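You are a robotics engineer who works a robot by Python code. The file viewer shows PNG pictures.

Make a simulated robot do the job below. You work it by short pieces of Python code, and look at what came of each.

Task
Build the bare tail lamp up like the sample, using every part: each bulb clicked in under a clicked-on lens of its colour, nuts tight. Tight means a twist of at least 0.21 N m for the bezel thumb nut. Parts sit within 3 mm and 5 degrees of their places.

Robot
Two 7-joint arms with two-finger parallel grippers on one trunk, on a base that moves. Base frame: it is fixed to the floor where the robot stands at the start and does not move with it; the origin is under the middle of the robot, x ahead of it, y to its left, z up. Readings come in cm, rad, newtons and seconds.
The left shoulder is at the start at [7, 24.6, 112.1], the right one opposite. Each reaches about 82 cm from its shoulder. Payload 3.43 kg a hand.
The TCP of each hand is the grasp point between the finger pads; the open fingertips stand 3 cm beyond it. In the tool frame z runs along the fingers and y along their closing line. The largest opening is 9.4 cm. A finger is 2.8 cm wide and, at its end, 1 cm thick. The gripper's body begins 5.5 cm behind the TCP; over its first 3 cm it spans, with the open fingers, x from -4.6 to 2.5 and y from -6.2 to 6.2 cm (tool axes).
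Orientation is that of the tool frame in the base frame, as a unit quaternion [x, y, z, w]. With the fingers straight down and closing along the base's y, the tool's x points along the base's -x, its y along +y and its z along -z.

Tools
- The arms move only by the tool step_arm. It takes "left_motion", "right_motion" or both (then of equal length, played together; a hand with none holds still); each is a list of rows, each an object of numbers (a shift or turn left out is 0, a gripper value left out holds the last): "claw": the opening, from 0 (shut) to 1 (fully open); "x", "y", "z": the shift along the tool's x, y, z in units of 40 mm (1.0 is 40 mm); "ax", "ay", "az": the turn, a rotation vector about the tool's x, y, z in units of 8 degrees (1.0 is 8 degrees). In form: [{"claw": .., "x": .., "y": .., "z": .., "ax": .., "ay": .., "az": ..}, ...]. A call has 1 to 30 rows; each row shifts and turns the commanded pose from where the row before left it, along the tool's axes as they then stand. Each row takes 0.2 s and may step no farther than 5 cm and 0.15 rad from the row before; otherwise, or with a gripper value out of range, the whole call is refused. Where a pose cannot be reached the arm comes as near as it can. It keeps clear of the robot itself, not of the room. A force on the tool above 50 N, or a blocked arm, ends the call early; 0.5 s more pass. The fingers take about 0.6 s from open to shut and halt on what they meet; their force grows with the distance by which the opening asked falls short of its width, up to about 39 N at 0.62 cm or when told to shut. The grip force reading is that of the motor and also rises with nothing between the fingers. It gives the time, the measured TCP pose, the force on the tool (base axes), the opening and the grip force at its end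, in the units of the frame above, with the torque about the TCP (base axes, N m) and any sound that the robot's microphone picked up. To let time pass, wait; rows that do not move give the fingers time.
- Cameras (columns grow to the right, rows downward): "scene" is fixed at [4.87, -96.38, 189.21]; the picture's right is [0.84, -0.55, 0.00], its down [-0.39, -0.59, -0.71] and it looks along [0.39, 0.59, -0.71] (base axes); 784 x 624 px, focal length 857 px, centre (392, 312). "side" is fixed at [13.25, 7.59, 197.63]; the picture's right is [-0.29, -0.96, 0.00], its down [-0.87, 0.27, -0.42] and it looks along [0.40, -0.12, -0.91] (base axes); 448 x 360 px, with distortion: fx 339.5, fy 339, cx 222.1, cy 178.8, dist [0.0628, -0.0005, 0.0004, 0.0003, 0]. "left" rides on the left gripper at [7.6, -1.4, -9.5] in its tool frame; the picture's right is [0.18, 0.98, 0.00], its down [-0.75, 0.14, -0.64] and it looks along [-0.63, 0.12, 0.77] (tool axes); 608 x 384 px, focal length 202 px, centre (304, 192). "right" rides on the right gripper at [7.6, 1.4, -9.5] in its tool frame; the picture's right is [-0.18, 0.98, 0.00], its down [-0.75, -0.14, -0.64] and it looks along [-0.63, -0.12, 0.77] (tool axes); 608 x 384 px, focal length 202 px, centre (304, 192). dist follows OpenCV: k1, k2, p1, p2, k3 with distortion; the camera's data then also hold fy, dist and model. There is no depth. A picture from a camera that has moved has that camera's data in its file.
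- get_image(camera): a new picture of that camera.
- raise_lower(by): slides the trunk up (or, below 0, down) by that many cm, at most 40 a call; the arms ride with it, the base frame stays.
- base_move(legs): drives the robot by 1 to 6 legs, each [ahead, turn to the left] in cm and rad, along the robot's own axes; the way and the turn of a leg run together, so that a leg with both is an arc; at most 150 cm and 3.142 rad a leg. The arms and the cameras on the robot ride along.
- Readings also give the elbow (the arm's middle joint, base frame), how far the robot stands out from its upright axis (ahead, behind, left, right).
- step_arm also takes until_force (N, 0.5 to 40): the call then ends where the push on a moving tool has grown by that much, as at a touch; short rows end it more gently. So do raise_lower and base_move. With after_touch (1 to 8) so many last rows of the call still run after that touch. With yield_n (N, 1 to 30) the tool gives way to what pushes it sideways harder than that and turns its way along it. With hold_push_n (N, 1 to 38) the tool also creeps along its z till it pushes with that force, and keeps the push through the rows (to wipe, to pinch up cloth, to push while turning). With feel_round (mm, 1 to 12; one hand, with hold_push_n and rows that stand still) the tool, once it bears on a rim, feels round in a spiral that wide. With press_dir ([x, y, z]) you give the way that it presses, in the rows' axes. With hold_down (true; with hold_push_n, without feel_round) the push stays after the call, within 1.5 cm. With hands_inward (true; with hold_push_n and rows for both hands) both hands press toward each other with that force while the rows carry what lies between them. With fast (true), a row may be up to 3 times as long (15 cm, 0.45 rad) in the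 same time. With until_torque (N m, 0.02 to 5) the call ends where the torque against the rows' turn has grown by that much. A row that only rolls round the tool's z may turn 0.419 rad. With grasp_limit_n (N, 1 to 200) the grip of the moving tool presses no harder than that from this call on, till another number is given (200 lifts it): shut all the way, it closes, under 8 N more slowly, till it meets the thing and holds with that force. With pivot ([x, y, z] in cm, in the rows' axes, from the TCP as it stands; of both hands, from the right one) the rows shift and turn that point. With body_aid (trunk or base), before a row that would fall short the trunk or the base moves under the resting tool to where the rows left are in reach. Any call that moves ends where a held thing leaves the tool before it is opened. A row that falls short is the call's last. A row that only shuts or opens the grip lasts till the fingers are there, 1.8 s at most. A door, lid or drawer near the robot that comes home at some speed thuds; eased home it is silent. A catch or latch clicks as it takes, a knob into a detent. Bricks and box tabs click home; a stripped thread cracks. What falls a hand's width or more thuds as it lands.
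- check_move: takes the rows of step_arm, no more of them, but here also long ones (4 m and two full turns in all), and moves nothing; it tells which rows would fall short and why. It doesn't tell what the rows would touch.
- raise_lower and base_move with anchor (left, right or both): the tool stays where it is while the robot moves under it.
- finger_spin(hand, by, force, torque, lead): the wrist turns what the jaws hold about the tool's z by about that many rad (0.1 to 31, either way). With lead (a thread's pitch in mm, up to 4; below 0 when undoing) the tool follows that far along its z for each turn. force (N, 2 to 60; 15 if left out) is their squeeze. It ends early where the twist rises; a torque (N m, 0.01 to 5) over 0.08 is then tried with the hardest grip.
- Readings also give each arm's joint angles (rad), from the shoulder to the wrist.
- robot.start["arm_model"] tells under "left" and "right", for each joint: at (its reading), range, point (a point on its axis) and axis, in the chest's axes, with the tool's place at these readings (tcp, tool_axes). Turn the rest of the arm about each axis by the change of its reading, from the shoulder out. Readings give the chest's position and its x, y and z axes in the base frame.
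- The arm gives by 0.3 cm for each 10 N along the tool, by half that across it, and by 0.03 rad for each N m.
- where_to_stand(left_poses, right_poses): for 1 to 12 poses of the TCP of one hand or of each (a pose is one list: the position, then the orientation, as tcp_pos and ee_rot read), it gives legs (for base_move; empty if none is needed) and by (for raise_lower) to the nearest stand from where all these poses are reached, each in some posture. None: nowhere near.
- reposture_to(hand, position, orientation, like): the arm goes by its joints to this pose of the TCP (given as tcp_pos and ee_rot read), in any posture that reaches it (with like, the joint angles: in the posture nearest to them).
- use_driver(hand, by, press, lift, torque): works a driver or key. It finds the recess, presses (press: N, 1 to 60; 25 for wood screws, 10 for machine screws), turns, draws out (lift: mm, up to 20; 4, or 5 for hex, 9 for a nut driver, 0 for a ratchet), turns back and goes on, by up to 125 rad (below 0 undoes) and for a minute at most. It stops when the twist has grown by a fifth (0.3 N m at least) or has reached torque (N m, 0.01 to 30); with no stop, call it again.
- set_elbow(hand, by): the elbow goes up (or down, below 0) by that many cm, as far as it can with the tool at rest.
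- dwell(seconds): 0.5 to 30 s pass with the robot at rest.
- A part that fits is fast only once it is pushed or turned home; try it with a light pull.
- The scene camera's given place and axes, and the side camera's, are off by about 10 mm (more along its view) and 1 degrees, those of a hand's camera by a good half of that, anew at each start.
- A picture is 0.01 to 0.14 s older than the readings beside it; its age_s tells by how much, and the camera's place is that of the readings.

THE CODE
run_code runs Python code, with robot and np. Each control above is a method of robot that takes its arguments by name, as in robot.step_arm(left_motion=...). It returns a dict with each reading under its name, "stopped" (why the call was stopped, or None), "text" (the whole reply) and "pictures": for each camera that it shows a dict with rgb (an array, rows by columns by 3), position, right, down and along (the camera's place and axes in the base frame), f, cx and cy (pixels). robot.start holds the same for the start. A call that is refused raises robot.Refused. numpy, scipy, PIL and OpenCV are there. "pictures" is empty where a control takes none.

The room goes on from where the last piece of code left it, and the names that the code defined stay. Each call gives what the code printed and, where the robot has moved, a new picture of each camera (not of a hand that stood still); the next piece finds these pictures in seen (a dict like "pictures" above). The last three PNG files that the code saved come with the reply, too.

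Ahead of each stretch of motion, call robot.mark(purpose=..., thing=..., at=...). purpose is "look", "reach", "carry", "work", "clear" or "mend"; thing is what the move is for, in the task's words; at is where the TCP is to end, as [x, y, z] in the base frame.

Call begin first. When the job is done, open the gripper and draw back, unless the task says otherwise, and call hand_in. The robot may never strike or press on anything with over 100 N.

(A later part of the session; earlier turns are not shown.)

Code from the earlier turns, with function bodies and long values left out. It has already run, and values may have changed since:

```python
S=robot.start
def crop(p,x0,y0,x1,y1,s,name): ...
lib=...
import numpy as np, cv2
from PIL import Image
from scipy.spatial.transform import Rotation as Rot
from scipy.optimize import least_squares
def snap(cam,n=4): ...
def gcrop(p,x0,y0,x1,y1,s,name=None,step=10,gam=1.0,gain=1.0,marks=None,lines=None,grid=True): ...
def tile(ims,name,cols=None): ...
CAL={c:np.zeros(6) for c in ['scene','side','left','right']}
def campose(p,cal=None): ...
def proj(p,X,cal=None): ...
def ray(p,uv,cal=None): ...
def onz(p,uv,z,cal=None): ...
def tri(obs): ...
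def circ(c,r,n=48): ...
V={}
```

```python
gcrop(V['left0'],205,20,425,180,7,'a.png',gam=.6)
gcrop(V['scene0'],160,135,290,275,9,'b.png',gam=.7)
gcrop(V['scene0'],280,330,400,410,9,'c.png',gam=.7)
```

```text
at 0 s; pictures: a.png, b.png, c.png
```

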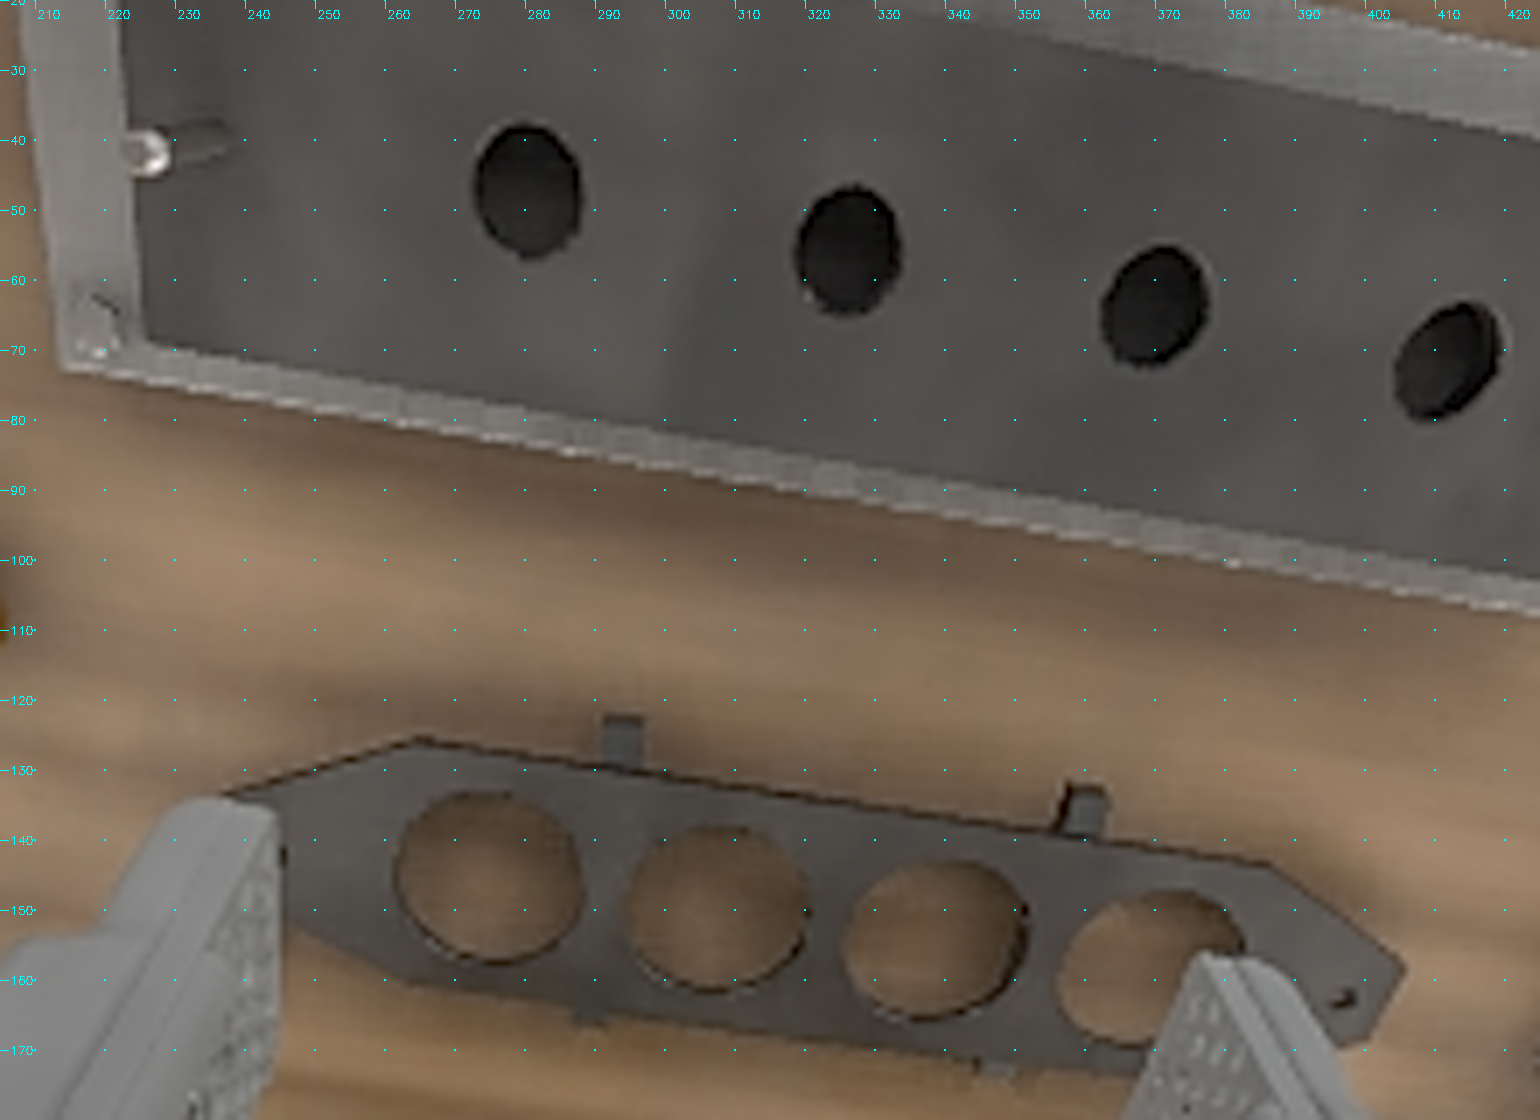

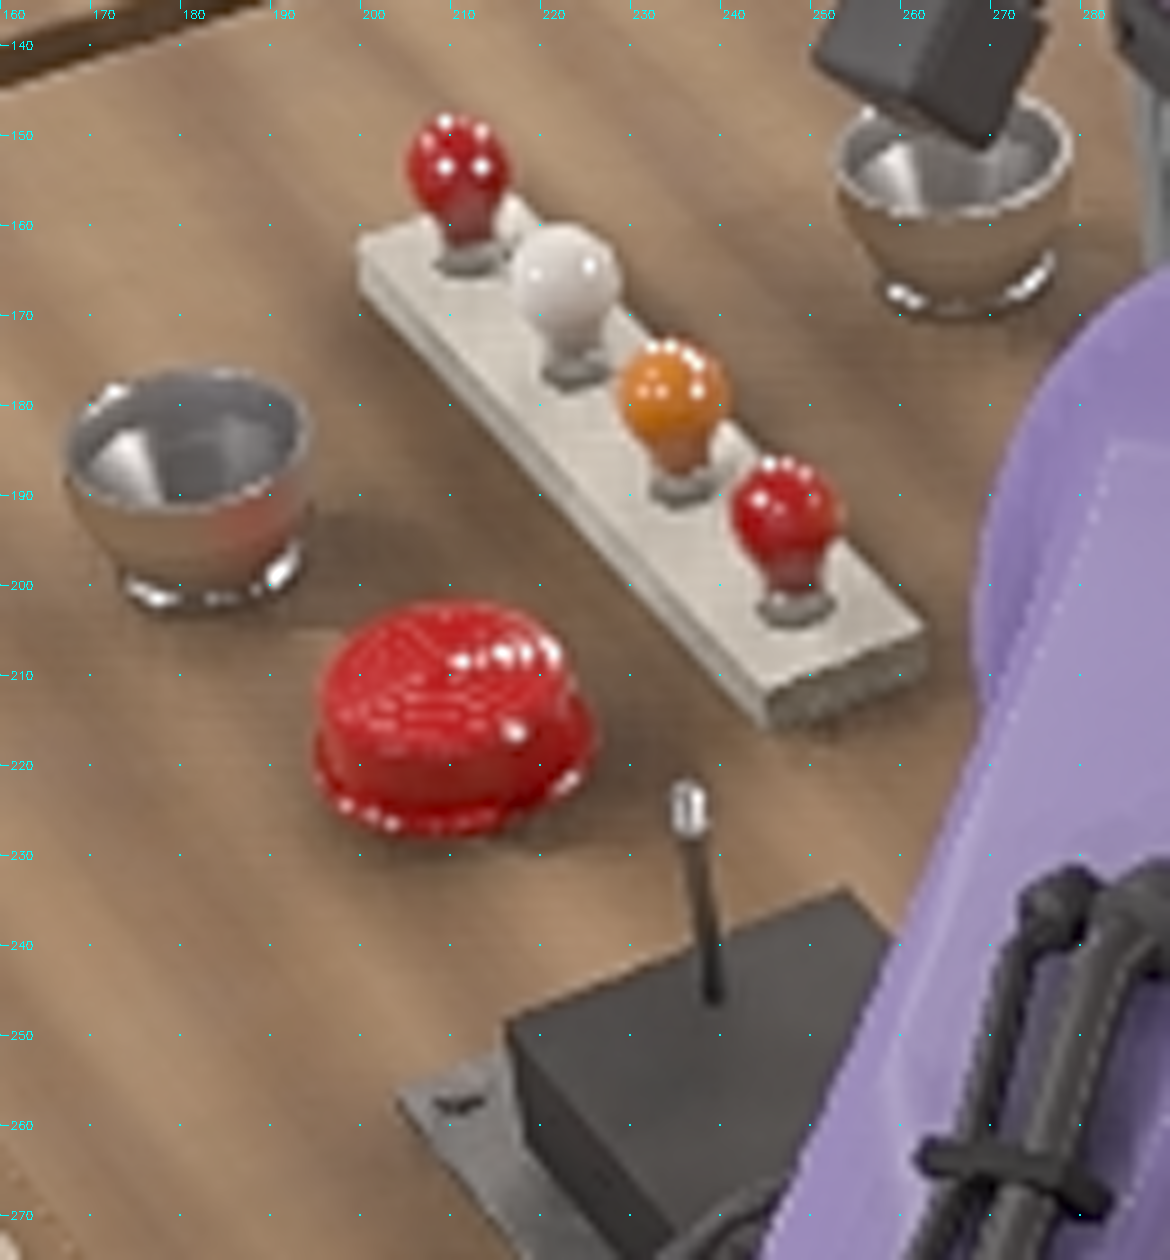

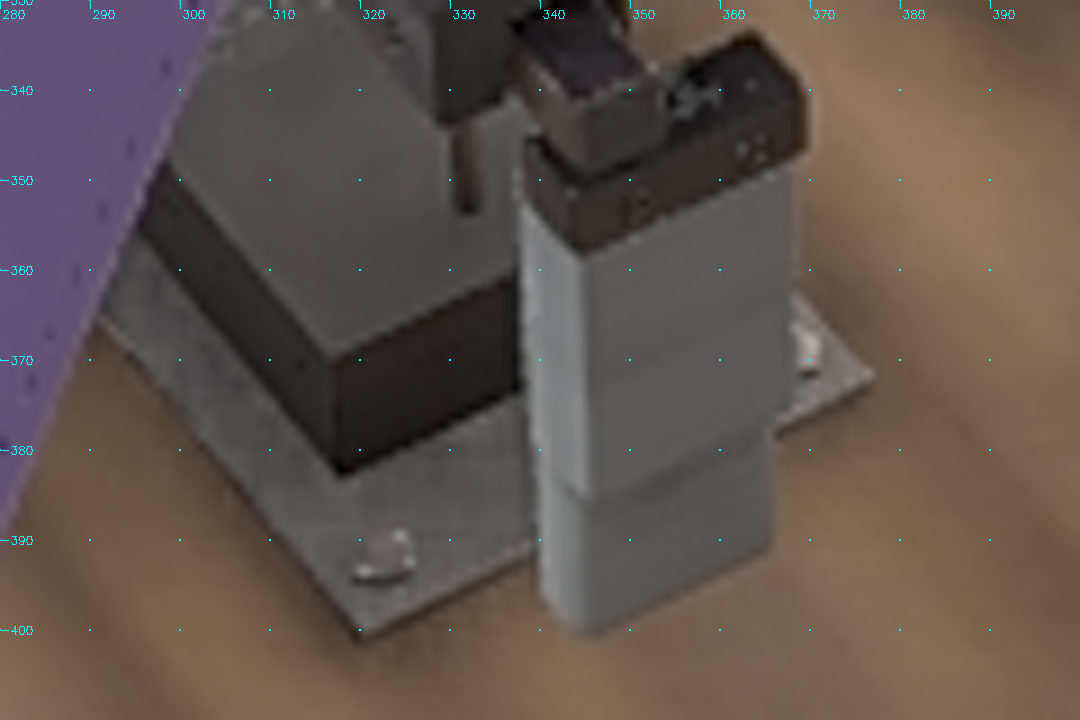

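```python
OBS={}
OBS['scene0']=dict(H1=(491.4,331.4),N1=(419.6,363.2),ZR=(416.1,322.1),LW=(503.1,376.9),P1=(571.9,402.6),P2=(623.3,459.6),R1=(549.4,432.8),LR1=(610.5,390.3),LO=(416.7,449.2),H2=(499.7,467.2),H3=(416.1,516.9),H4=(498.6,527.3),N2=(444.6,554.2),
 SRb=(331.9,353.0),SLb=(239.3,246.0),SLt=(236.4,222.7),pNR=(319.9,400.0),pFR=(377.2,371.3),pNL=(204,256.5),hNR=(317.3,369.8),hNL=(216.2,248.6),hFL=(254.2,233.7),
 B1=(247.3,191.8),B2=(234.8,178.7),B3=(222.8,166),B4=(210.9,153.6),R3=(266.2,152.3),R4=(180.8,184.0),LR2=(209.0,209.5))
OBS['side0']=dict(H1=(241.8,138.0),N1=(250.2,170.2),LW=(269.0,142.3),LR1=(285.2,109.8),P1=(290.4,123.5),P2=(320.6,117.9),R1=(302.4,136.5),H2=(312.8,158.4),H4=(339.4,168.0),H3=(330.5,194.1),LO=(298.6,185.0),
 K1=(222.6,207.9),K2=(203.7,213.4),K3=(184.8,219.2),SRt=(240,197.2),pNR=(257.3,216.3),pFR=(246.8,189.0),B1=(99.9,218.4),B2=(83.2,223.4),B3=(66.3,228.3),B4=(49.0,233.4),R2=(107.7,192.4),R3=(63.3,202.1),R4=(72.3,256.0),LR2=(103.8,244.2),ZL=(137.9,189.0))
OBS['right0']=dict(N2=(265.4,127.2),H3=(291.6,122.9),LO=(335.2,142.6),H4=(270.8,159.6),H2=(304.4,175.2),R1=(311.3,202.6),LW=(354.1,199.8),P2=(284.2,219.6),P1=(321.8,217.4),
 K1=(469.2,119.0),K2=(503.9,112.8),K3=(540.1,106.6),K4=(577.9,100.0),SRb=(438.5,124.3),SRt=(451.5,135.0),pNR=(412.2,99.0),pFR=(406.5,143.7),hNR=(433.2,107.6),ZL=(554.6,160.0))
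OBS['left0']=dict(H2=(34.7,70.0),N1=(195.4,109.4),R1=(67.2,130.3),LW=(147.0,146.7),P2=(26.6,150.3),P1=(97.2,163.7),LR1=(112.6,187.2),
 K1=(280.6,47.2),K2=(326.2,55.8),K3=(370.0,63.8),K4=(411.8,71.7),SRb=(235.5,39.5),SRt=(225.0,42.3),SLb=(450.0,79.0),SLt=(470.3,86.8),pFR=(213.6,72.7),pNL=(487,40),hNL=(477.5,50.3),hFL=(443.5,106.6),hFR=(225.5,68.8),
 B1=(488.8,143.1),B2=(514,147.1),B3=(538.4,150.8),B4=(562.3,154.2),R2=(441.8,177.4),R3=(498.8,188.8),R4=(585.6,97.8),LR2=(522.3,96.0),ZL=(396.9,162.6))
lib2=r'''
def zgroup(n):
    if n in ZG: return ZG[n]
    if n[0]=='K' or n in('SRb','SLb') or n[0]=='h': return 'top'
    if n in('SRt','SLt'): return 'stud'
    if n[0] in 'HNZLPRBp' and '_' not in n: return n[0]
    return n
def BA(verbose=True):
    from scipy.sparse import lil_matrix
    names=sorted({n for v in OBS.values() for n in v}); gs=sorted({zgroup(n) for n in names})
    cams=['scene','side','left','right']; hv=[v for v in OBS if V[v]['cam'] in('left','right')]
    x0=[CAL[c] for c in cams]
    for n in names:
        if n not in LM:
            ob=[(V[v],OBS[v][n]) for v in OBS if n in OBS[v]]
            LM[n]=tri(ob)[0] if len(ob)>1 else onz(ob[0][0],ob[0][1],np.mean([LM[m][2] for m in LM if zgroup(m)==zgroup(n)] or [95]))
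    x0+= [LM[n][:2] for n in names]+[[np.mean([LM[n][2] for n in names if zgroup(n)==g]) for g in gs]]+[np.zeros(6*len(hv))]
    x0=np.concatenate(x0); ni={n:i for i,n in enumerate(names)}; gi=np.array([gs.index(zgroup(n)) for n in names]); N=len(names)
    def unpack(x):
        cal={c:x[6*i:6*i+6] for i,c in enumerate(cams)}
        X=np.c_[x[24:24+2*N].reshape(-1,2),x[24+2*N:24+2*N+len(gs)][gi]]
        e=x[24+2*N+len(gs):].reshape(-1,6)
        return cal,X,{v:e[i] for i,v in enumerate(hv)}
    ID={v:np.array([ni[n] for n in OBS[v]]) for v in OBS}; UV={v:np.array([OBS[v][n] for n in OBS[v]],float) for v in OBS}
    def res(x,detail=False):
        cal,X,e=unpack(x); r=[];D={}
        for v in OBS:
            p=V[v]; d=proj(p,X[ID[v]],cal[p['cam']]+e.get(v,0))-UV[v]; D[v]=d
            r.append(d.ravel()/SIG.get(v,0.35))
        for c in cams:
            s=[1,1,1.5,.017,.017,.017] if c in('scene','side') else [.5,.5,.7,.01,.01,.01]
            r.append(cal[c]/s)
        for v in hv: r.append(e[v]/np.array(ESIG))
        for f in EXTRA: r.append(np.atleast_1d(f(lambda n:X[ni[n]],cal)).ravel())
        return D if detail else np.concatenate(r)
    s=least_squares(res,x0,loss='soft_l1',f_scale=2,x_scale='jac')
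    cal,X,e=unpack(s.x)
    for c in cams: CAL[c]=cal[c].copy()
    for n in names: LM[n]=X[ni[n]].copy()
    VE.clear(); VE.update(e)
    cov=np.linalg.pinv(s.jac.T@s.jac); sd=np.sqrt(np.diag(cov))
    if verbose:
        D=res(s.x,True)
        for v in OBS:
            bad=[(n,D[v][i].round(1).tolist()) for i,n in enumerate(OBS[v]) if np.abs(D[v][i]).max()>.9]
            if verbose>1 or bad or v in list(OBS)[-3:]: print(v,'rms %.2f'%np.sqrt((D[v]**2).mean()),bad, e[v].round(4) if v in e else '')
        for i,c in enumerate(cams): print(c,cal[c][:3],np.degrees(cal[c][3:]),'sd',sd[6*i:6*i+3],np.degrees(sd[6*i+3:6*i+6]))
    SD.clear()
    for n in names: SD[n]=np.r_[sd[24+2*ni[n]:26+2*ni[n]],sd[24+2*N+gi[ni[n]]]]
def show(*ns):
    for n in ns or sorted(LM): print(n,LM[n].round(2),SD.get(n,np.zeros(3)).round(2))
'''
open('lib2.py','w').write(lib2); exec(lib2)
LM={};SD={};ZG={};SIG={};EXTRA=[];VE={};ESIG=[.03,.03,.03,.001,.001,.001]
BA(2); show()
```

```text
scene0 rms 0.18 [] 
side0 rms 0.22 [('LR2', [-0.1, -1.2])] 
right0 rms 0.12 [] [ 0.001  0.001  0.     0.    -0.    -0.   ]
left0 rms 0.15 [] [-0.    -0.001 -0.001 -0.    -0.     0.   ]
scene [1.287 0.349 0.487] [ 0.979  0.432 -0.209] sd [0.666 0.525 1.042] [0.166 0.269 0.271]
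side [-0.492  0.313 -0.729] [ 0.076  0.18  -0.439] sd [0.623 0.62  0.845] [0.281 0.281 0.333]
left [-0.032 -0.282 -0.428] [-0.054 -0.635  0.72 ] sd [0.39  0.37  0.534] [0.207 0.24  0.288]
right [0.15  0.169 0.086] [ 0.06  -0.563 -0.734] sd [0.377 0.364 0.464] [0.241 0.275 0.289]
B1 [60.38 37.21 85.05] [0.64 0.74 0.7 ]
B2 [60.28 42.77 85.05] [0.66 0.8  0.7 ]
B3 [60.19 48.29 85.05] [0.68 0.85 0.7 ]
B4 [60.06 53.84 85.05] [0.7  0.91 0.7 ]
H1 [ 78.13 -20.26  83.81] [0.65 0.45 0.7 ]
H2 [ 61.6  -43.28  83.81] [0.54 0.45 0.7 ]
H3 [ 46.36 -43.53  83.81] [0.46 0.42 0.7 ]
H4 [ 55.08 -51.19  83.81] [0.51 0.48 0.7 ]
K1 [51.9  -4.38 85.07] [0.48 0.4  0.68]
K2 [51.79  2.48 85.07] [0.49 0.44 0.68]
K3 [51.67  9.34 85.07] [0.51 0.48 0.68]
K4 [51.57 16.2  85.07] [0.53 0.54 0.68]
LO [ 53.03 -33.95  83.99] [0.47 0.39 0.7 ]
LR1 [ 85.8  -41.34  83.99] [0.71 0.52 0.7 ]
LR2 [51.85 37.42 83.99] [0.6  0.73 0.7 ]
LW [ 73.08 -29.74  83.99] [0.6  0.43 0.7 ]
N1 [ 63.98 -19.1   83.1 ] [0.54 0.39 0.7 ]
N2 [ 46.56 -50.13  83.1 ] [0.47 0.46 0.7 ]
P1 [ 78.15 -40.47  85.11] [0.65 0.48 0.69]
P2 [ 77.11 -52.87  85.11] [0.66 0.55 0.69]
R1 [ 71.41 -42.91  84.76] [0.6  0.47 0.69]
R2 [69.56 33.31 84.76] [0.69 0.72 0.69]
R3 [70.36 48.43 84.76] [0.74 0.87 0.69]
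R4 [50.27 47.49 84.76] [0.63 0.84 0.69]
SLb [51.48 22.69 85.07] [0.55 0.59 0.68]
SLt [51.48 22.5  90.55] [0.54 0.59 0.64]
SRb [ 52.02 -10.78  85.07] [0.47 0.38 0.68]
SRt [ 52.05 -10.72  90.55] [0.47 0.38 0.64]
ZL [68.72 22.97 82.74] [0.65 0.63 0.75]
ZR [ 69.19 -10.45  82.74] [0.59 0.46 0.75]
hFL [55.51 24.3  85.07] [0.57 0.61 0.68]
hFR [ 56.04 -12.54  85.07] [0.49 0.38 0.68]
hNL [47.41 24.34 85.07] [0.54 0.6  0.68]
hNR [ 48.04 -12.69  85.07] [0.46 0.37 0.68]
pFR [ 57.7  -15.66  81.66] [0.5  0.38 0.71]
pNL [45.85 27.34 81.66] [0.54 0.63 0.71]
pNR [ 46.54 -15.89  81.66] [0.45 0.36 0.71]
at 0 s; pictures: none, as the robot has not moved
```

```python
gcrop(V['scene0'],460,160,560,270,13,'a.png',gam=.55)
gcrop(V['scene0'],360,95,470,200,12,'b.png',gam=.55)
gcrop(V['side0'],100,80,235,165,11,'c.png',gam=.6)
```

```text
at 0 s; pictures: a.png, b.png, c.png
```

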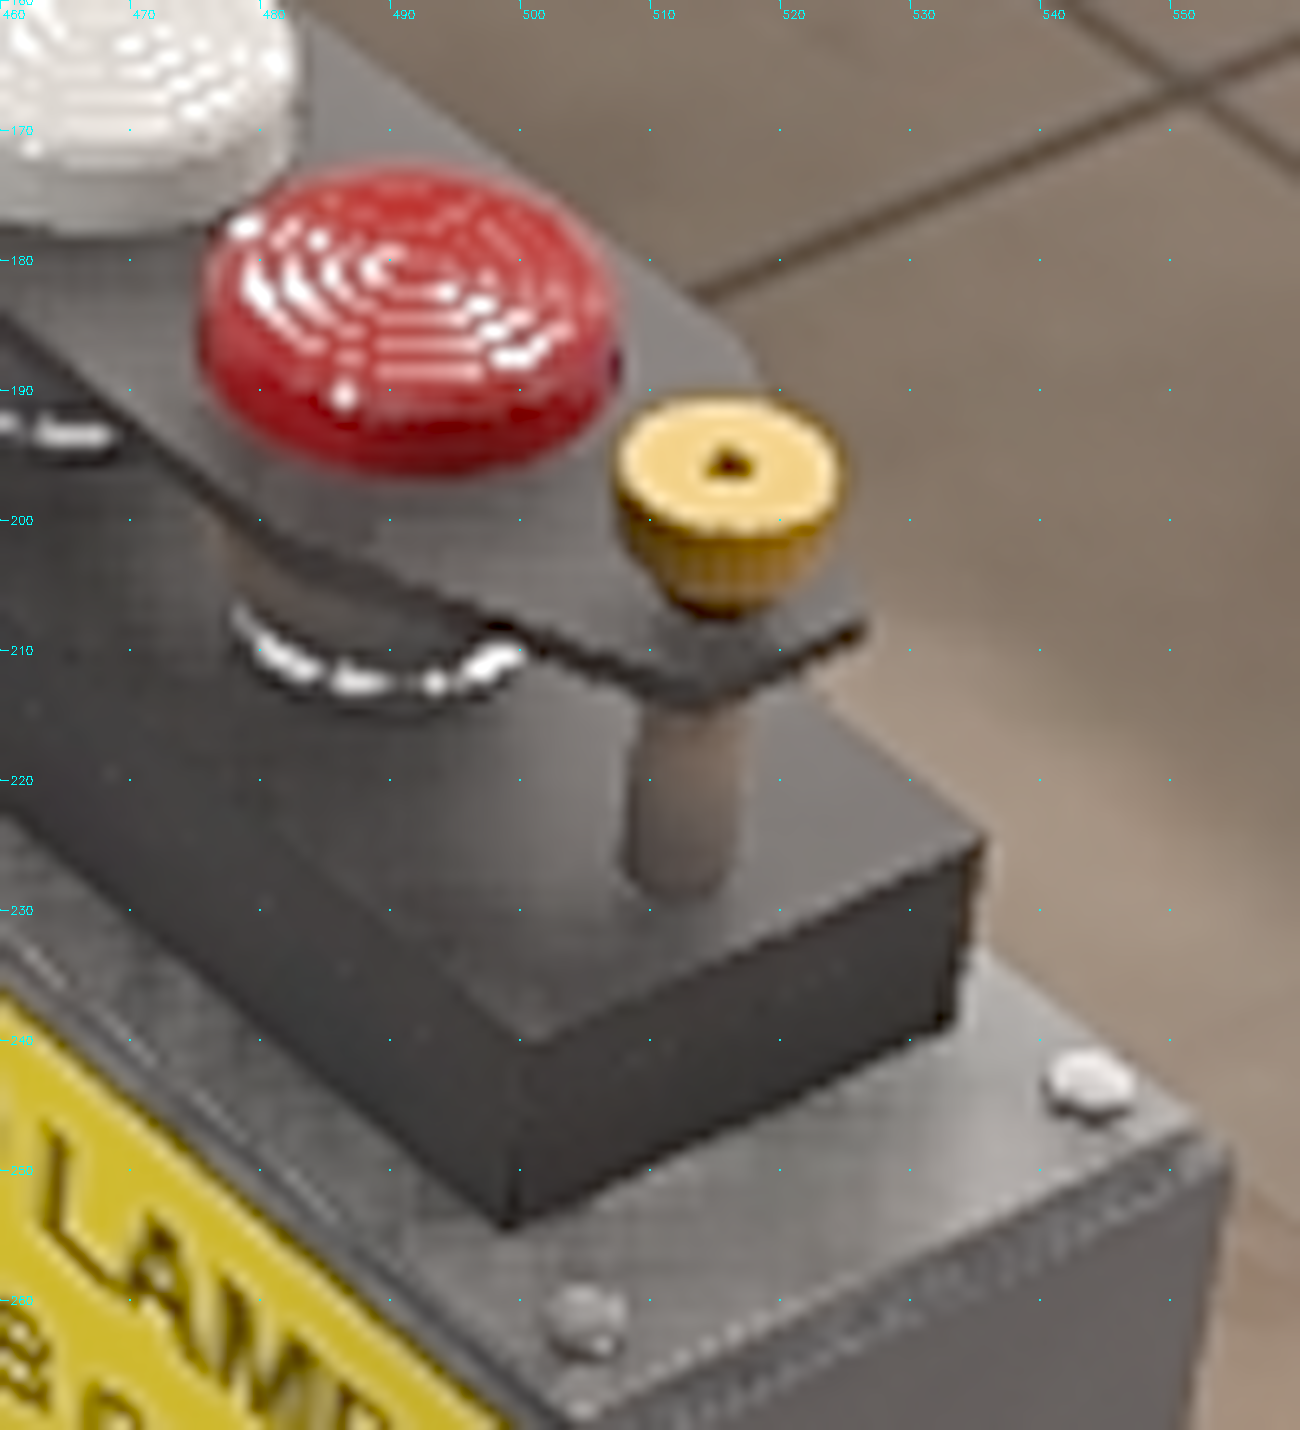

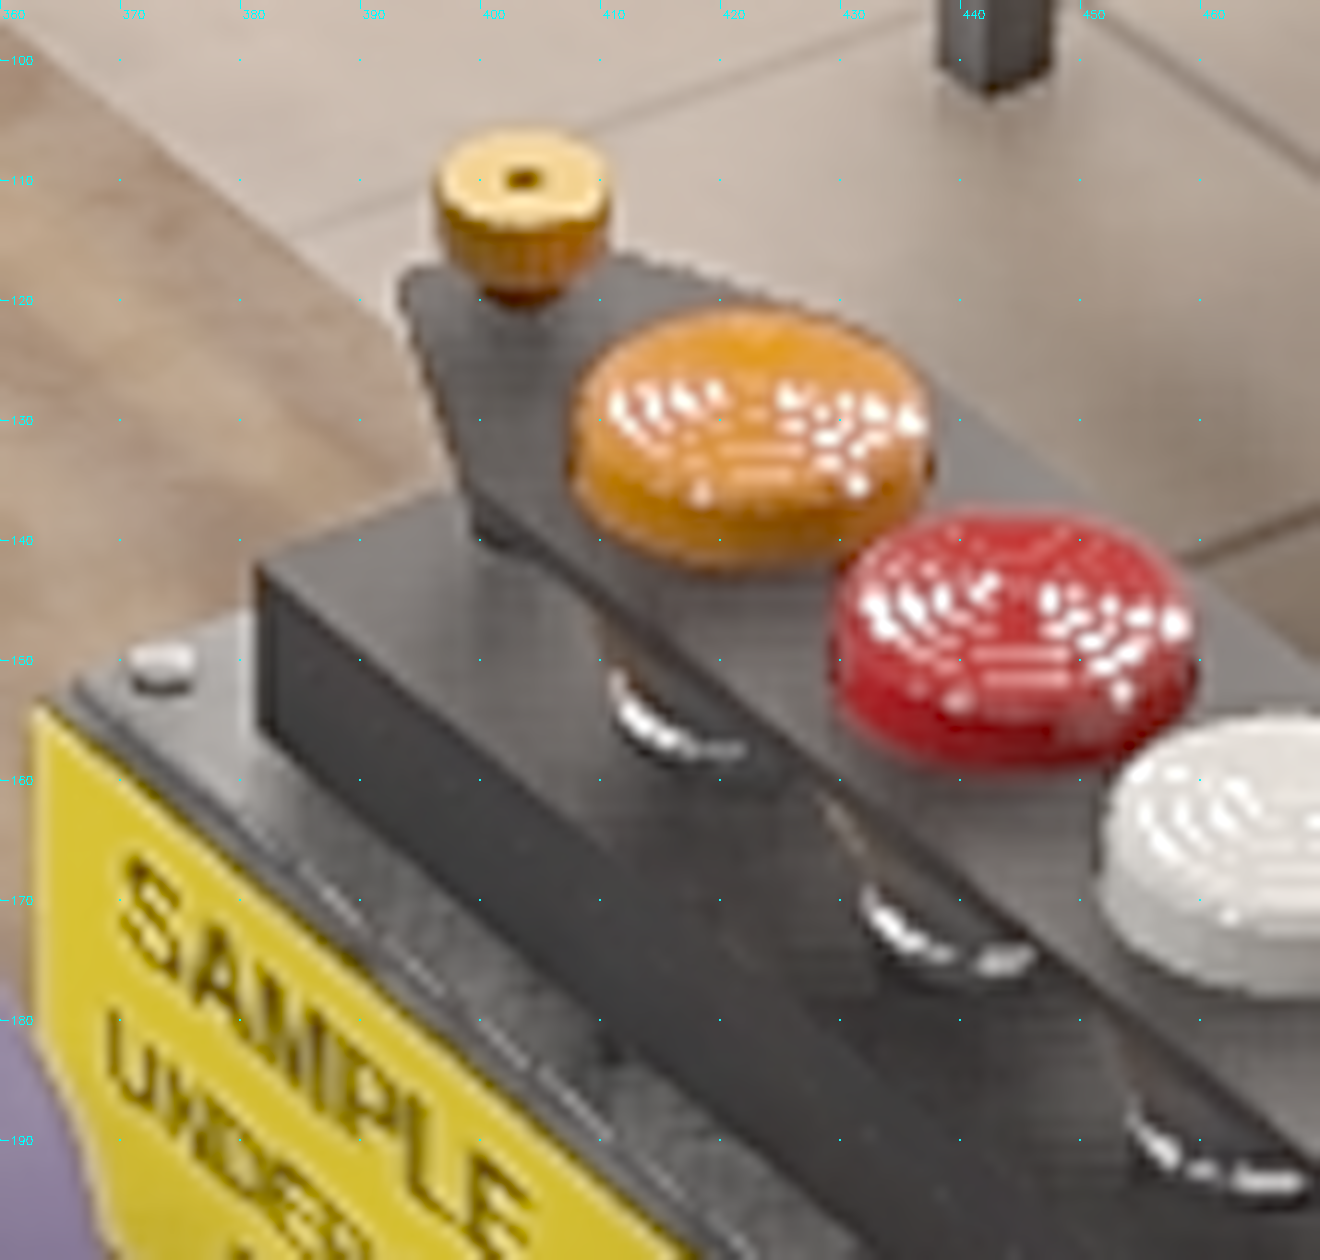

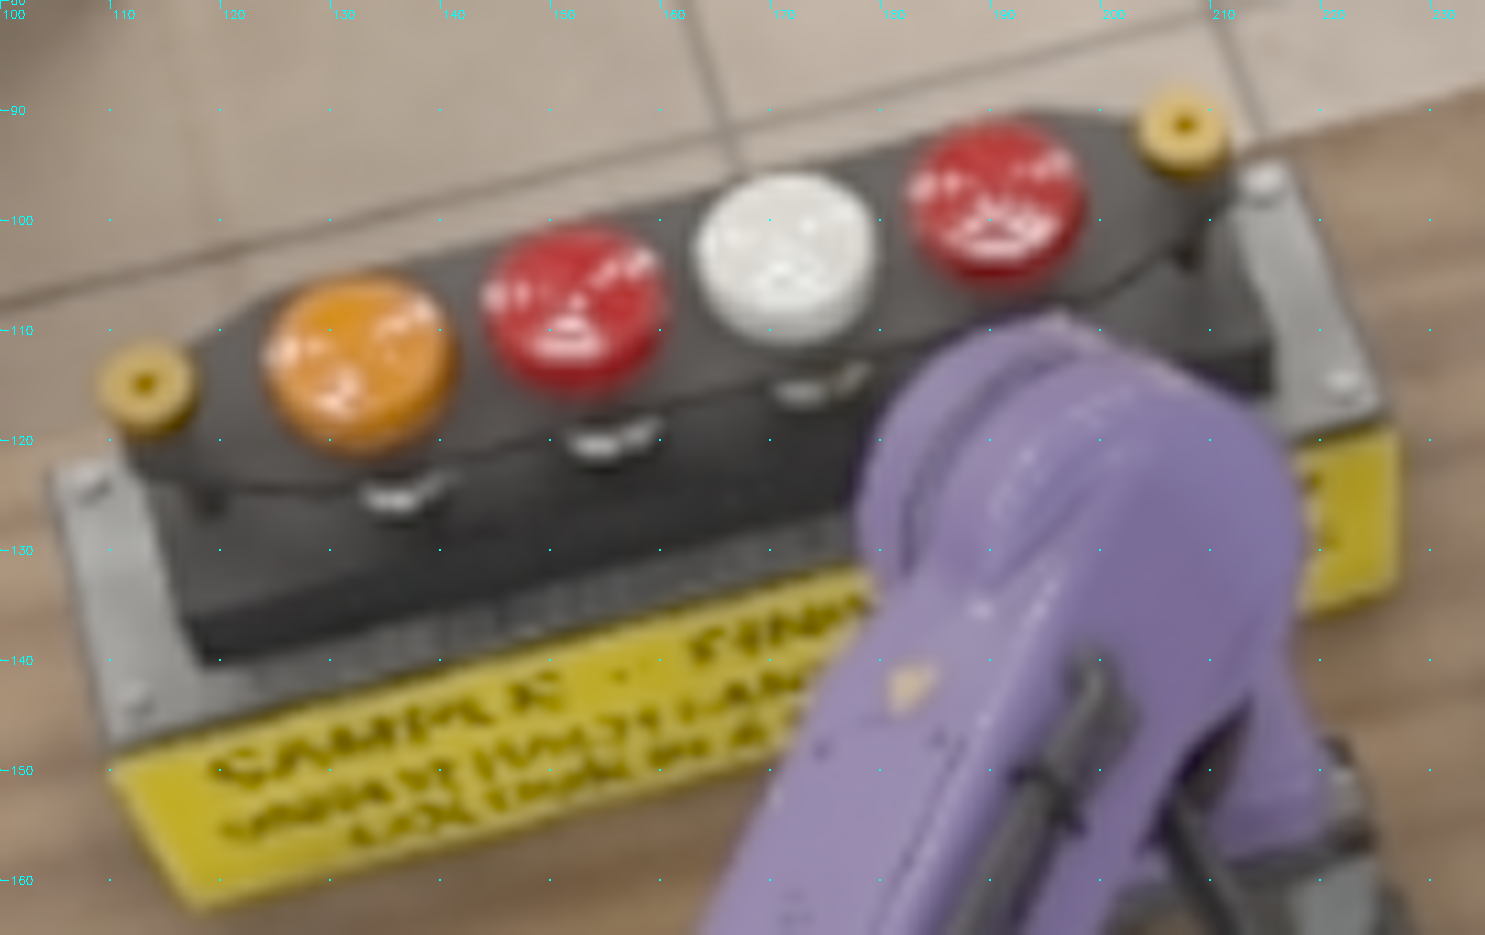

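```python
OBS['scene0'].update(sN1=(516.1,195.7),sN2=(403.6,109.9),sL1=(491.7,180.9),sL4=(422.6,127.8),sL3=(444.3,145.0))
OBS['side0'].update(sN1=(207.7,91.4),sN2=(113.2,114.9),sL1=(190.6,97.0),sL4=(132.4,111.6),sL3=(152.0,106.8))
ZG.update(sN1='sN',sN2='sN',sL1='sL',sL4='sL',sL3='sL')
BA(); show('sN1','sN2','sL1','sL3','sL4')
sc=V['scene0']
def zalong(p,uv,xy):
    r=least_squares(lambda z:proj(p,[xy[0],xy[1],z[0]])-np.array(uv),[90.]); return r.x[0].round(2),r.fun.round(1)
print('spacer foot',zalong(sc,(512.0,226.3),LM['sN1']))
for z in (95,95.5,96,96.5):
    a=onz(sc,(501.2,240.2),z);b=onz(sc,(536,224.2),z);c=onz(sc,(381.2,142.1),z)
    print(z,a,b,c,np.linalg.norm(a-b),np.linalg.norm(a-c),(a+b)/2)
print('P1 foot',zalong(sc,(568.0,418.2),LM['P1']),'P2 foot',zalong(sc,(618.2,475.0),LM['P2']))
def ov(p,c,prof,half=22,s=12,gam=.7):
    u=proj(p,np.array(c)+[0,0,np.mean([q[1] for q in prof])])
    L=[proj(p,circ(np.array(c)+[0,0,dz],r,36)) for r,dz in prof]
    return gcrop(p,u[0]-half,u[1]-half,u[0]+half,u[1]+half,s,lines=L,gam=gam,grid=False)
PH=[(1.1,0),(.7,0),(1.35,-1.4),(.9,-2.5)]
PR=[(2.5,0),(1.9,-3.3),(1.4,-3.0)]
PL=[(2.4,-.3),(2.8,-2.2)]
PP=[(.75,0),(.75,-3.8)]
PN=[(1.2,0),(1.2,-1.0),(.7,-1.8)]
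tile([ov(sc,LM['H1'],PH,15,14),ov(sc,LM['H3'],PH,15,14),ov(V['left0'],LM['H2'],PH,21,10),ov(sc,LM['P2'],PP,17,12),ov(sc,LM['N1'],PN,15,14),ov(sc,LM['N2'],PN,15,14)],'a.png',3)
tile([ov(sc,LM['R1'],PR,25,10),ov(V['left0'],LM['R1'],PR,31,8),ov(V['left0'],LM['R4'],PR,31,8),ov(sc,LM['LO'],PL,25,10),ov(sc,LM['LW'],PL,25,10),ov(V['left0'],LM['LR2'],PL,31,8)],'b.png',3)
```

```text
side0 rms 0.21 [('LR2', [-0.1, -1.1])] 
right0 rms 0.12 [] [ 0.     0.001  0.     0.    -0.    -0.   ]
left0 rms 0.15 [] [-0.    -0.001 -0.001 -0.    -0.     0.   ]
scene [1.248 0.243 0.41 ] [ 0.929  0.457 -0.25 ] sd [0.663 0.494 1.03 ] [0.146 0.268 0.268]
side [-0.71   0.354 -0.567] [ 0.095  0.305 -0.495] sd [0.585 0.602 0.821] [0.27  0.247 0.328]
left [-0.06  -0.302 -0.429] [-0.049 -0.645  0.659] sd [0.389 0.371 0.534] [0.207 0.24  0.28 ]
right [0.119 0.173 0.076] [ 0.031 -0.568 -0.77 ] sd [0.374 0.365 0.463] [0.239 0.274 0.286]
sN1 [ 89.41 -10.17 101.83] [0.73 0.49 0.58]
sN2 [ 88.77  23.14 101.83] [0.78 0.66 0.58]
sL1 [ 89.25  -3.81 101.13] [0.74 0.51 0.59]
sL3 [ 88.93   9.91 101.13] [0.76 0.57 0.59]
sL4 [ 88.87  16.81 101.13] [0.77 0.62 0.59]
spacer foot (np.float64(95.23), array([0., 0.]))
95 [ 85.597 -11.939  95.   ] [ 93.549 -11.783  95.   ] [84.779 24.899 95.   ] 7.953346983729241 36.84704293236273 [ 89.573 -11.861  95.   ]
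95.5 [ 85.172 -12.392  95.5  ] [ 93.082 -12.237  95.5  ] [84.358 24.249 95.5  ] 7.9109283419777405 36.650521704639644 [ 89.127 -12.315  95.5  ]
96 [ 84.748 -12.846  96.   ] [ 92.615 -12.692  96.   ] [83.938 23.599 96.   ] 7.868509700226225 36.454000476916505 [ 88.681 -12.769  96.   ]
96.5 [ 84.323 -13.299  96.5  ] [ 92.148 -13.146  96.5  ] [83.518 22.949 96.5  ] 7.8260910584747245 36.25747924919341 [ 88.235 -13.223  96.5  ]
P1 foot (np.float64(81.19), array([0.2, 0. ])) P2 foot (np.float64(81.22), array([0.1, 0. ]))
at 0 s; pictures: a.png, b.png
```

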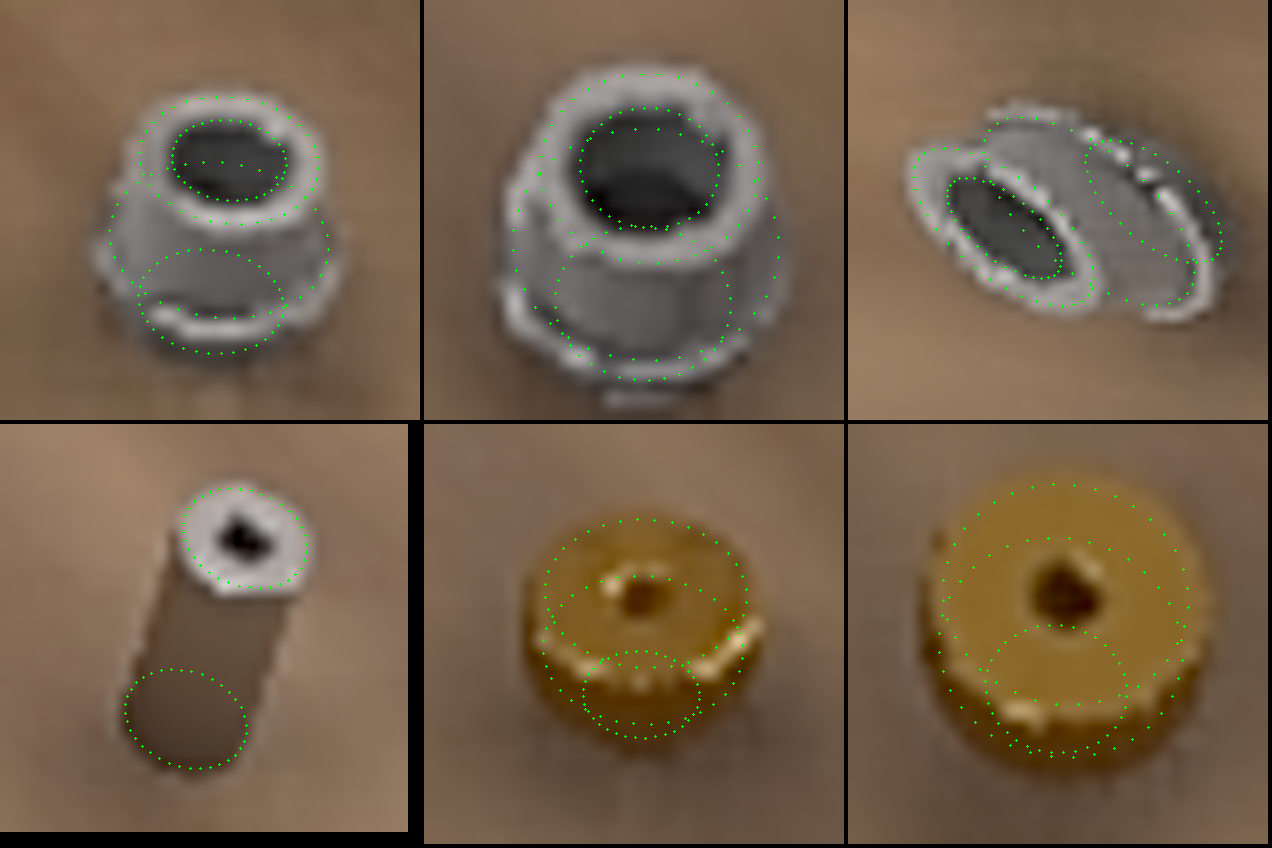

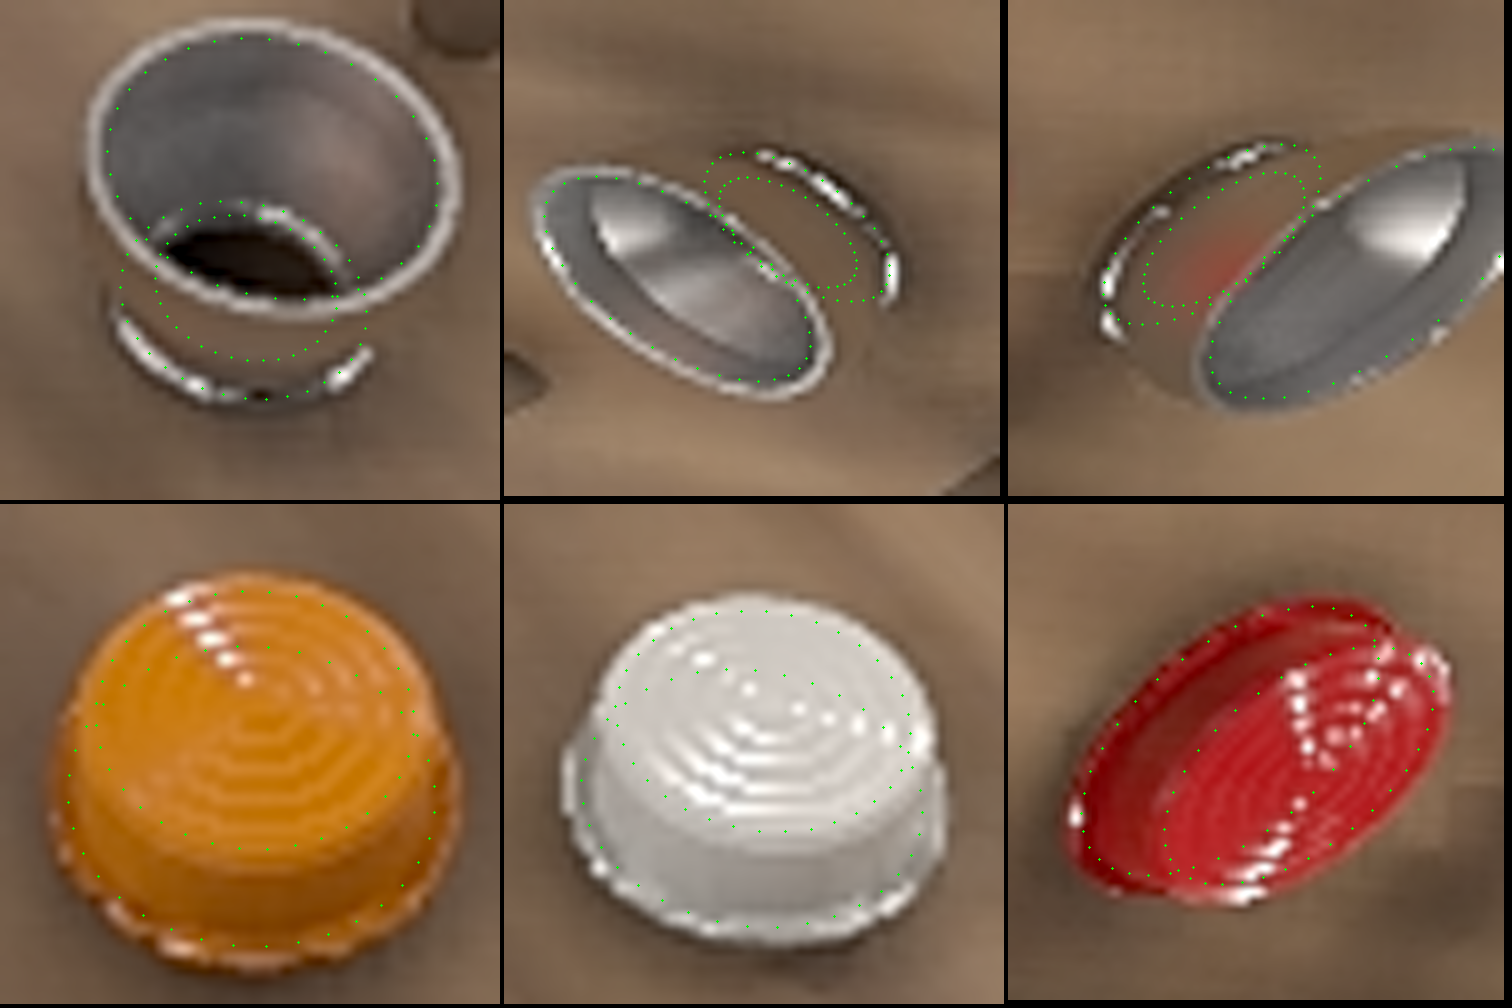

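```python
sd_=V['side0']; 
print('table corners',onz(sc,[(757,417),(443,624),(90,176),(268,420)],81.2), onz(sd_,[(301,72),(371,203),(8,318),(0,145)],81.2))
print('pillar foot',onz(sd_,[(335,137),(351,165)],0), 'leg feet',onz(sd_,[(306,250),(104,316)],0))
print('base',onz(sd_,[(207,318),(243,304)],25),onz(sc,[(190,595),(97,548)],25), tri([(sc,(97,548)),(sd_,(207,318))]))
gcrop(sc,0,300,330,624,3,'a.png',step=20,gam=.6)
gcrop(sd_,150,230,448,360,4,'b.png',step=20,gam=.6)
q=[0,1,0,0]
def PZ(n,z=85.5): return [float(LM[n][0]),float(LM[n][1]),z]+q
print(robot.where_to_stand(right_poses=[PZ(n) for n in ['LR1','P2','H1','H3','N2','R1']]+[PZ('K1',90),PZ('K4',90)],left_poses=[PZ(n) for n in ['R3','R4','B4','LR2']]+[PZ('K1',90),PZ('K4',90)]))
print(robot.where_to_stand(right_poses=[PZ(n) for n in ['LR1']]))
```

```text
table corners [[103.873 -56.907  81.2  ]
 [ 41.153 -57.488  81.2  ]
 [ 36.61   65.497  81.2  ]
 [ 37.713 -14.661  81.2  ]] [[104.34  -56.487  81.2  ]
 [ 39.748 -57.331  81.2  ]
 [ 37.998  68.846  81.2  ]
 [102.678  69.628  81.2  ]]
pillar foot [[ 108.529 -102.182    0.   ]
 [  85.951 -103.079    0.   ]] leg feet [[ 42.529 -53.376   0.   ]
 [ 41.177  63.819   0.   ]]
base [[22.593 11.372 25.   ]
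 [23.506 -6.674 25.   ]] [[19.859 -3.533 25.   ]
 [ 7.693 17.239 25.   ]] (array([10.37 , 11.093, 33.265]), array([13.859, -5.228,  7.678, 28.76 ]))
{'stopped': None, 'text': 'legs: [[22.5, 0.0], [0.0, 0.262]]\nby: 10.0', 'legs': [[22.5, 0.0], [0.0, 0.262]], 'by': 10.0, 'pictures': {}}
{'stopped': None, 'text': 'legs: [[0.0, -0.244], [30.92, 0.0], [0.0, 0.244]]\nby: 0.0', 'legs': [[0.0, -0.244], [30.92, 0.0], [0.0, 0.244]], 'by': 0.0, 'pictures': {}}
at 0 s; pictures: scene, side, a.png, b.png
```

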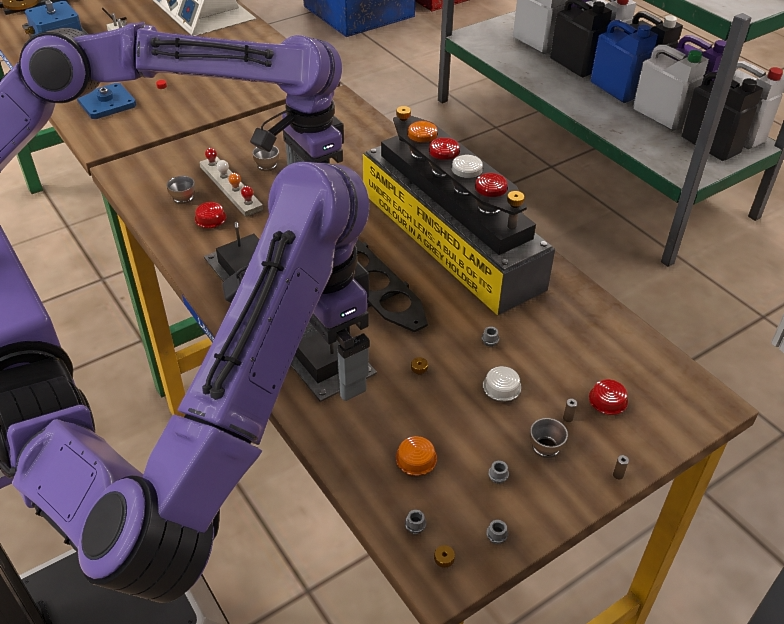

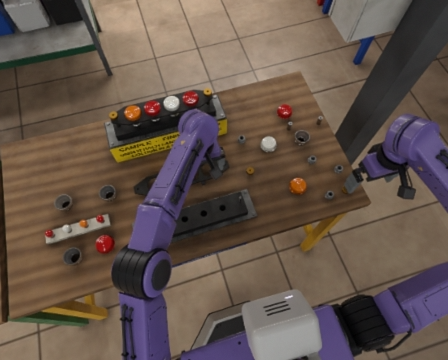

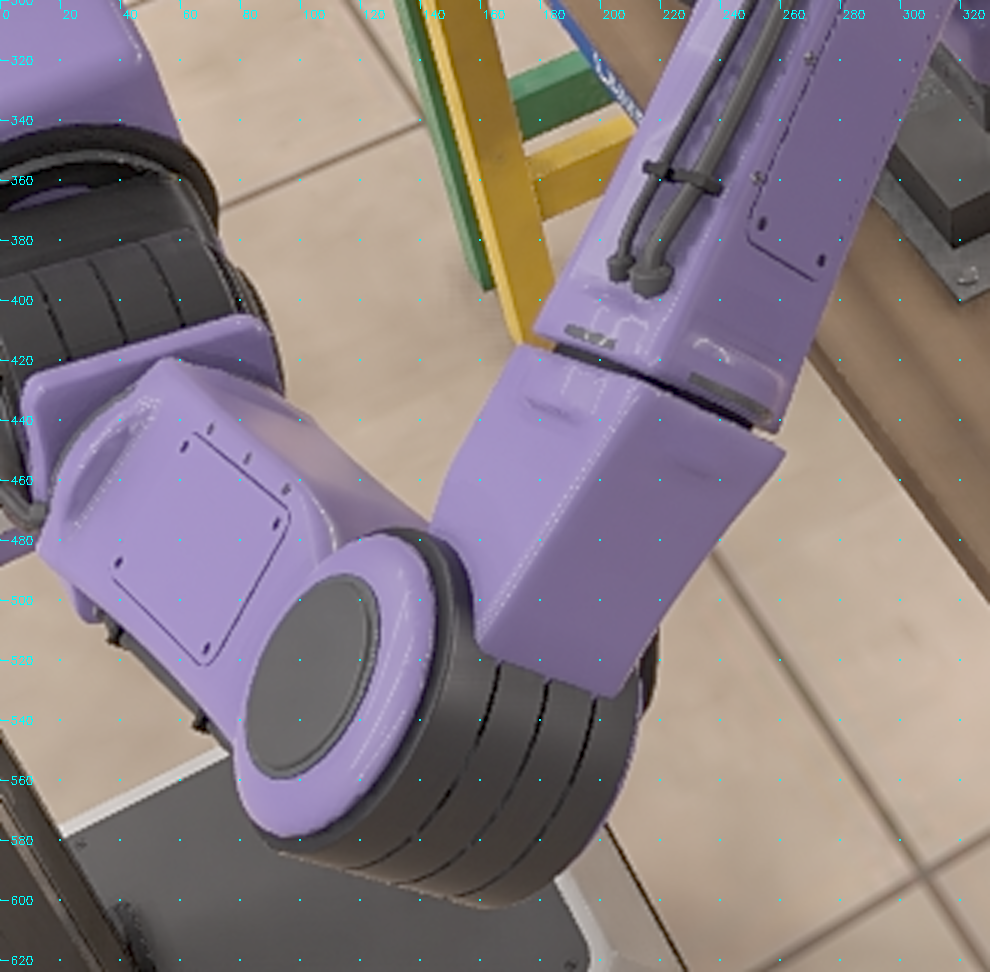

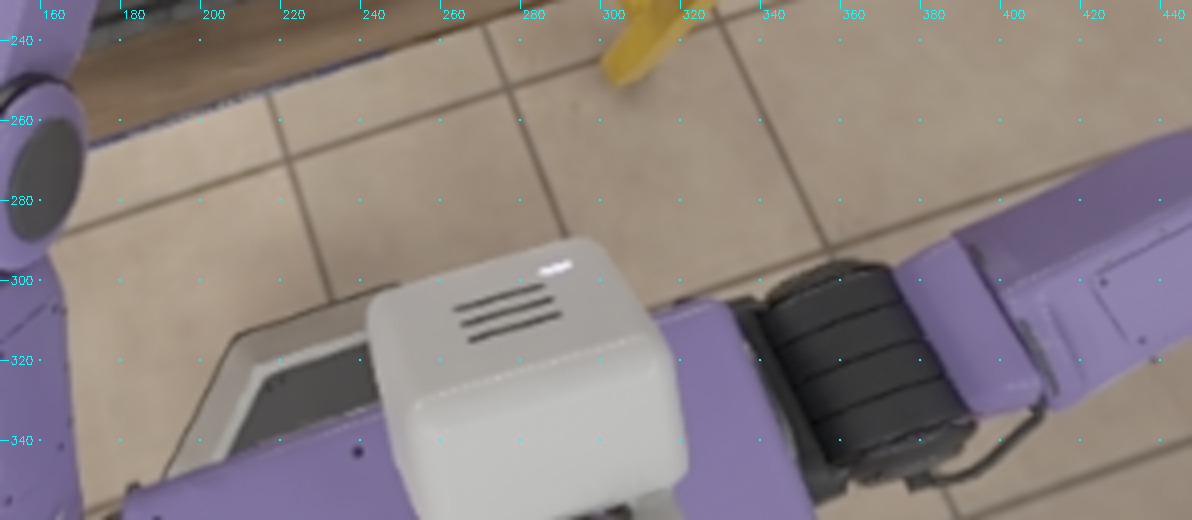

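```python
lib3=r'''
AM=robot.start['arm_model']
def fk(hand,q):
    m=AM[hand]; R=np.eye(3); t=np.zeros(3); pts=[]
    for i in range(7):
        a=np.array(m['axis'][i]); a=a/np.linalg.norm(a); p=np.array(m['point'][i])
        pts.append(R@p+t)
        Ri=Rot.from_rotvec(a*(q[i]-m['at'][i])).as_matrix()
        t=R@(p-Ri@p)+t; R=R@Ri
    return R@np.array(m['tcp'])+t, R@np.array(m['tool_axes']).T, np.array(pts)
def Rd(yaw):
    return Rot.from_euler('z',yaw,degrees=True).as_matrix()@np.diag([-1.,1,-1])
def yawof(R): return np.degrees(np.arctan2(-R[0,1],R[1,1]))
def torows(p0,R0,poses):
    rows=[];p=np.array(p0,float);R=R0
    for w in poses:
        p1,R1=np.array(w[0],float),w[1]
        d=R.T@(p1-p)/4.0; a=np.degrees(Rot.from_matrix(R.T@R1).as_rotvec())/8
        r=dict(x=float(d[0]),y=float(d[1]),z=float(d[2]),ax=float(a[0]),ay=float(a[1]),az=float(a[2]))
        if len(w)>2 and w[2] is not None: r['claw']=float(np.clip(w[2]/9.4,0,1))
        rows.append(r);p,R=p1,R1
    return rows
'''
open('lib3.py','w').write(lib3); exec(lib3)
for h in('left','right'):
    p,R,pts=fk(h,S[h+'_joint angles']); print(p,np.linalg.norm(pts[3]-pts[1]),np.linalg.norm(pts[5]-pts[3]))
def trial(hand,stand,seq):
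    bx,by,bh,dz=stand
    Rb=Rot.from_euler('z',bh).as_matrix()
    P=[(Rb.T@(np.array(p,float)-[bx,by,dz]),Rb.T@Rd(y)) for p,y in seq]
    rows=torows(S[hand+'_tcp_pos'],Rot.from_quat(S[hand+'_ee_rot']).as_matrix(),P)
    return robot.check_move(**{hand+'_motion':rows})
def at(n,z): return [LM[n][0],LM[n][1],z]
r=trial('right',(22.5,0,0,5),[(at('H3',95),45),(at('H3',85.5),45),(at('H3',95),45),(at('K1',98),90),(at('K1',89),90),(at('K1',98),90),(at('LR1',95),45),(at('LR1',85.5),45)])
print(r)
```

```text
[56.628  0.236 -0.435] 29.10077133937936 33.581625892339076
[ 36.701 -38.188   8.471] 29.10141742311563 33.5799122101323
{'stopped': None, 'text': 'right hand would fall short: row 1, 2, 3, 4, 5, 6, 7 (row 1: joint 1, 6 at its end (1 is at the shoulder); short by 32.0 cm and 0.75 rad; another posture of the arm reaches the last pose; with body_aid the robot looks for a place from which the rows are in reach)', 'right hand would fall short': 'row 1, 2, 3, 4, 5, 6, 7 (row 1: joint 1, 6 at its end (1 is at the shoulder); short by 32.0 cm and 0.75 rad; another posture of the arm reaches the last pose; with body_aid the robot looks for a place from which the rows are in reach)', 'pictures': {}}
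at 0 s; pictures: scene, side
```

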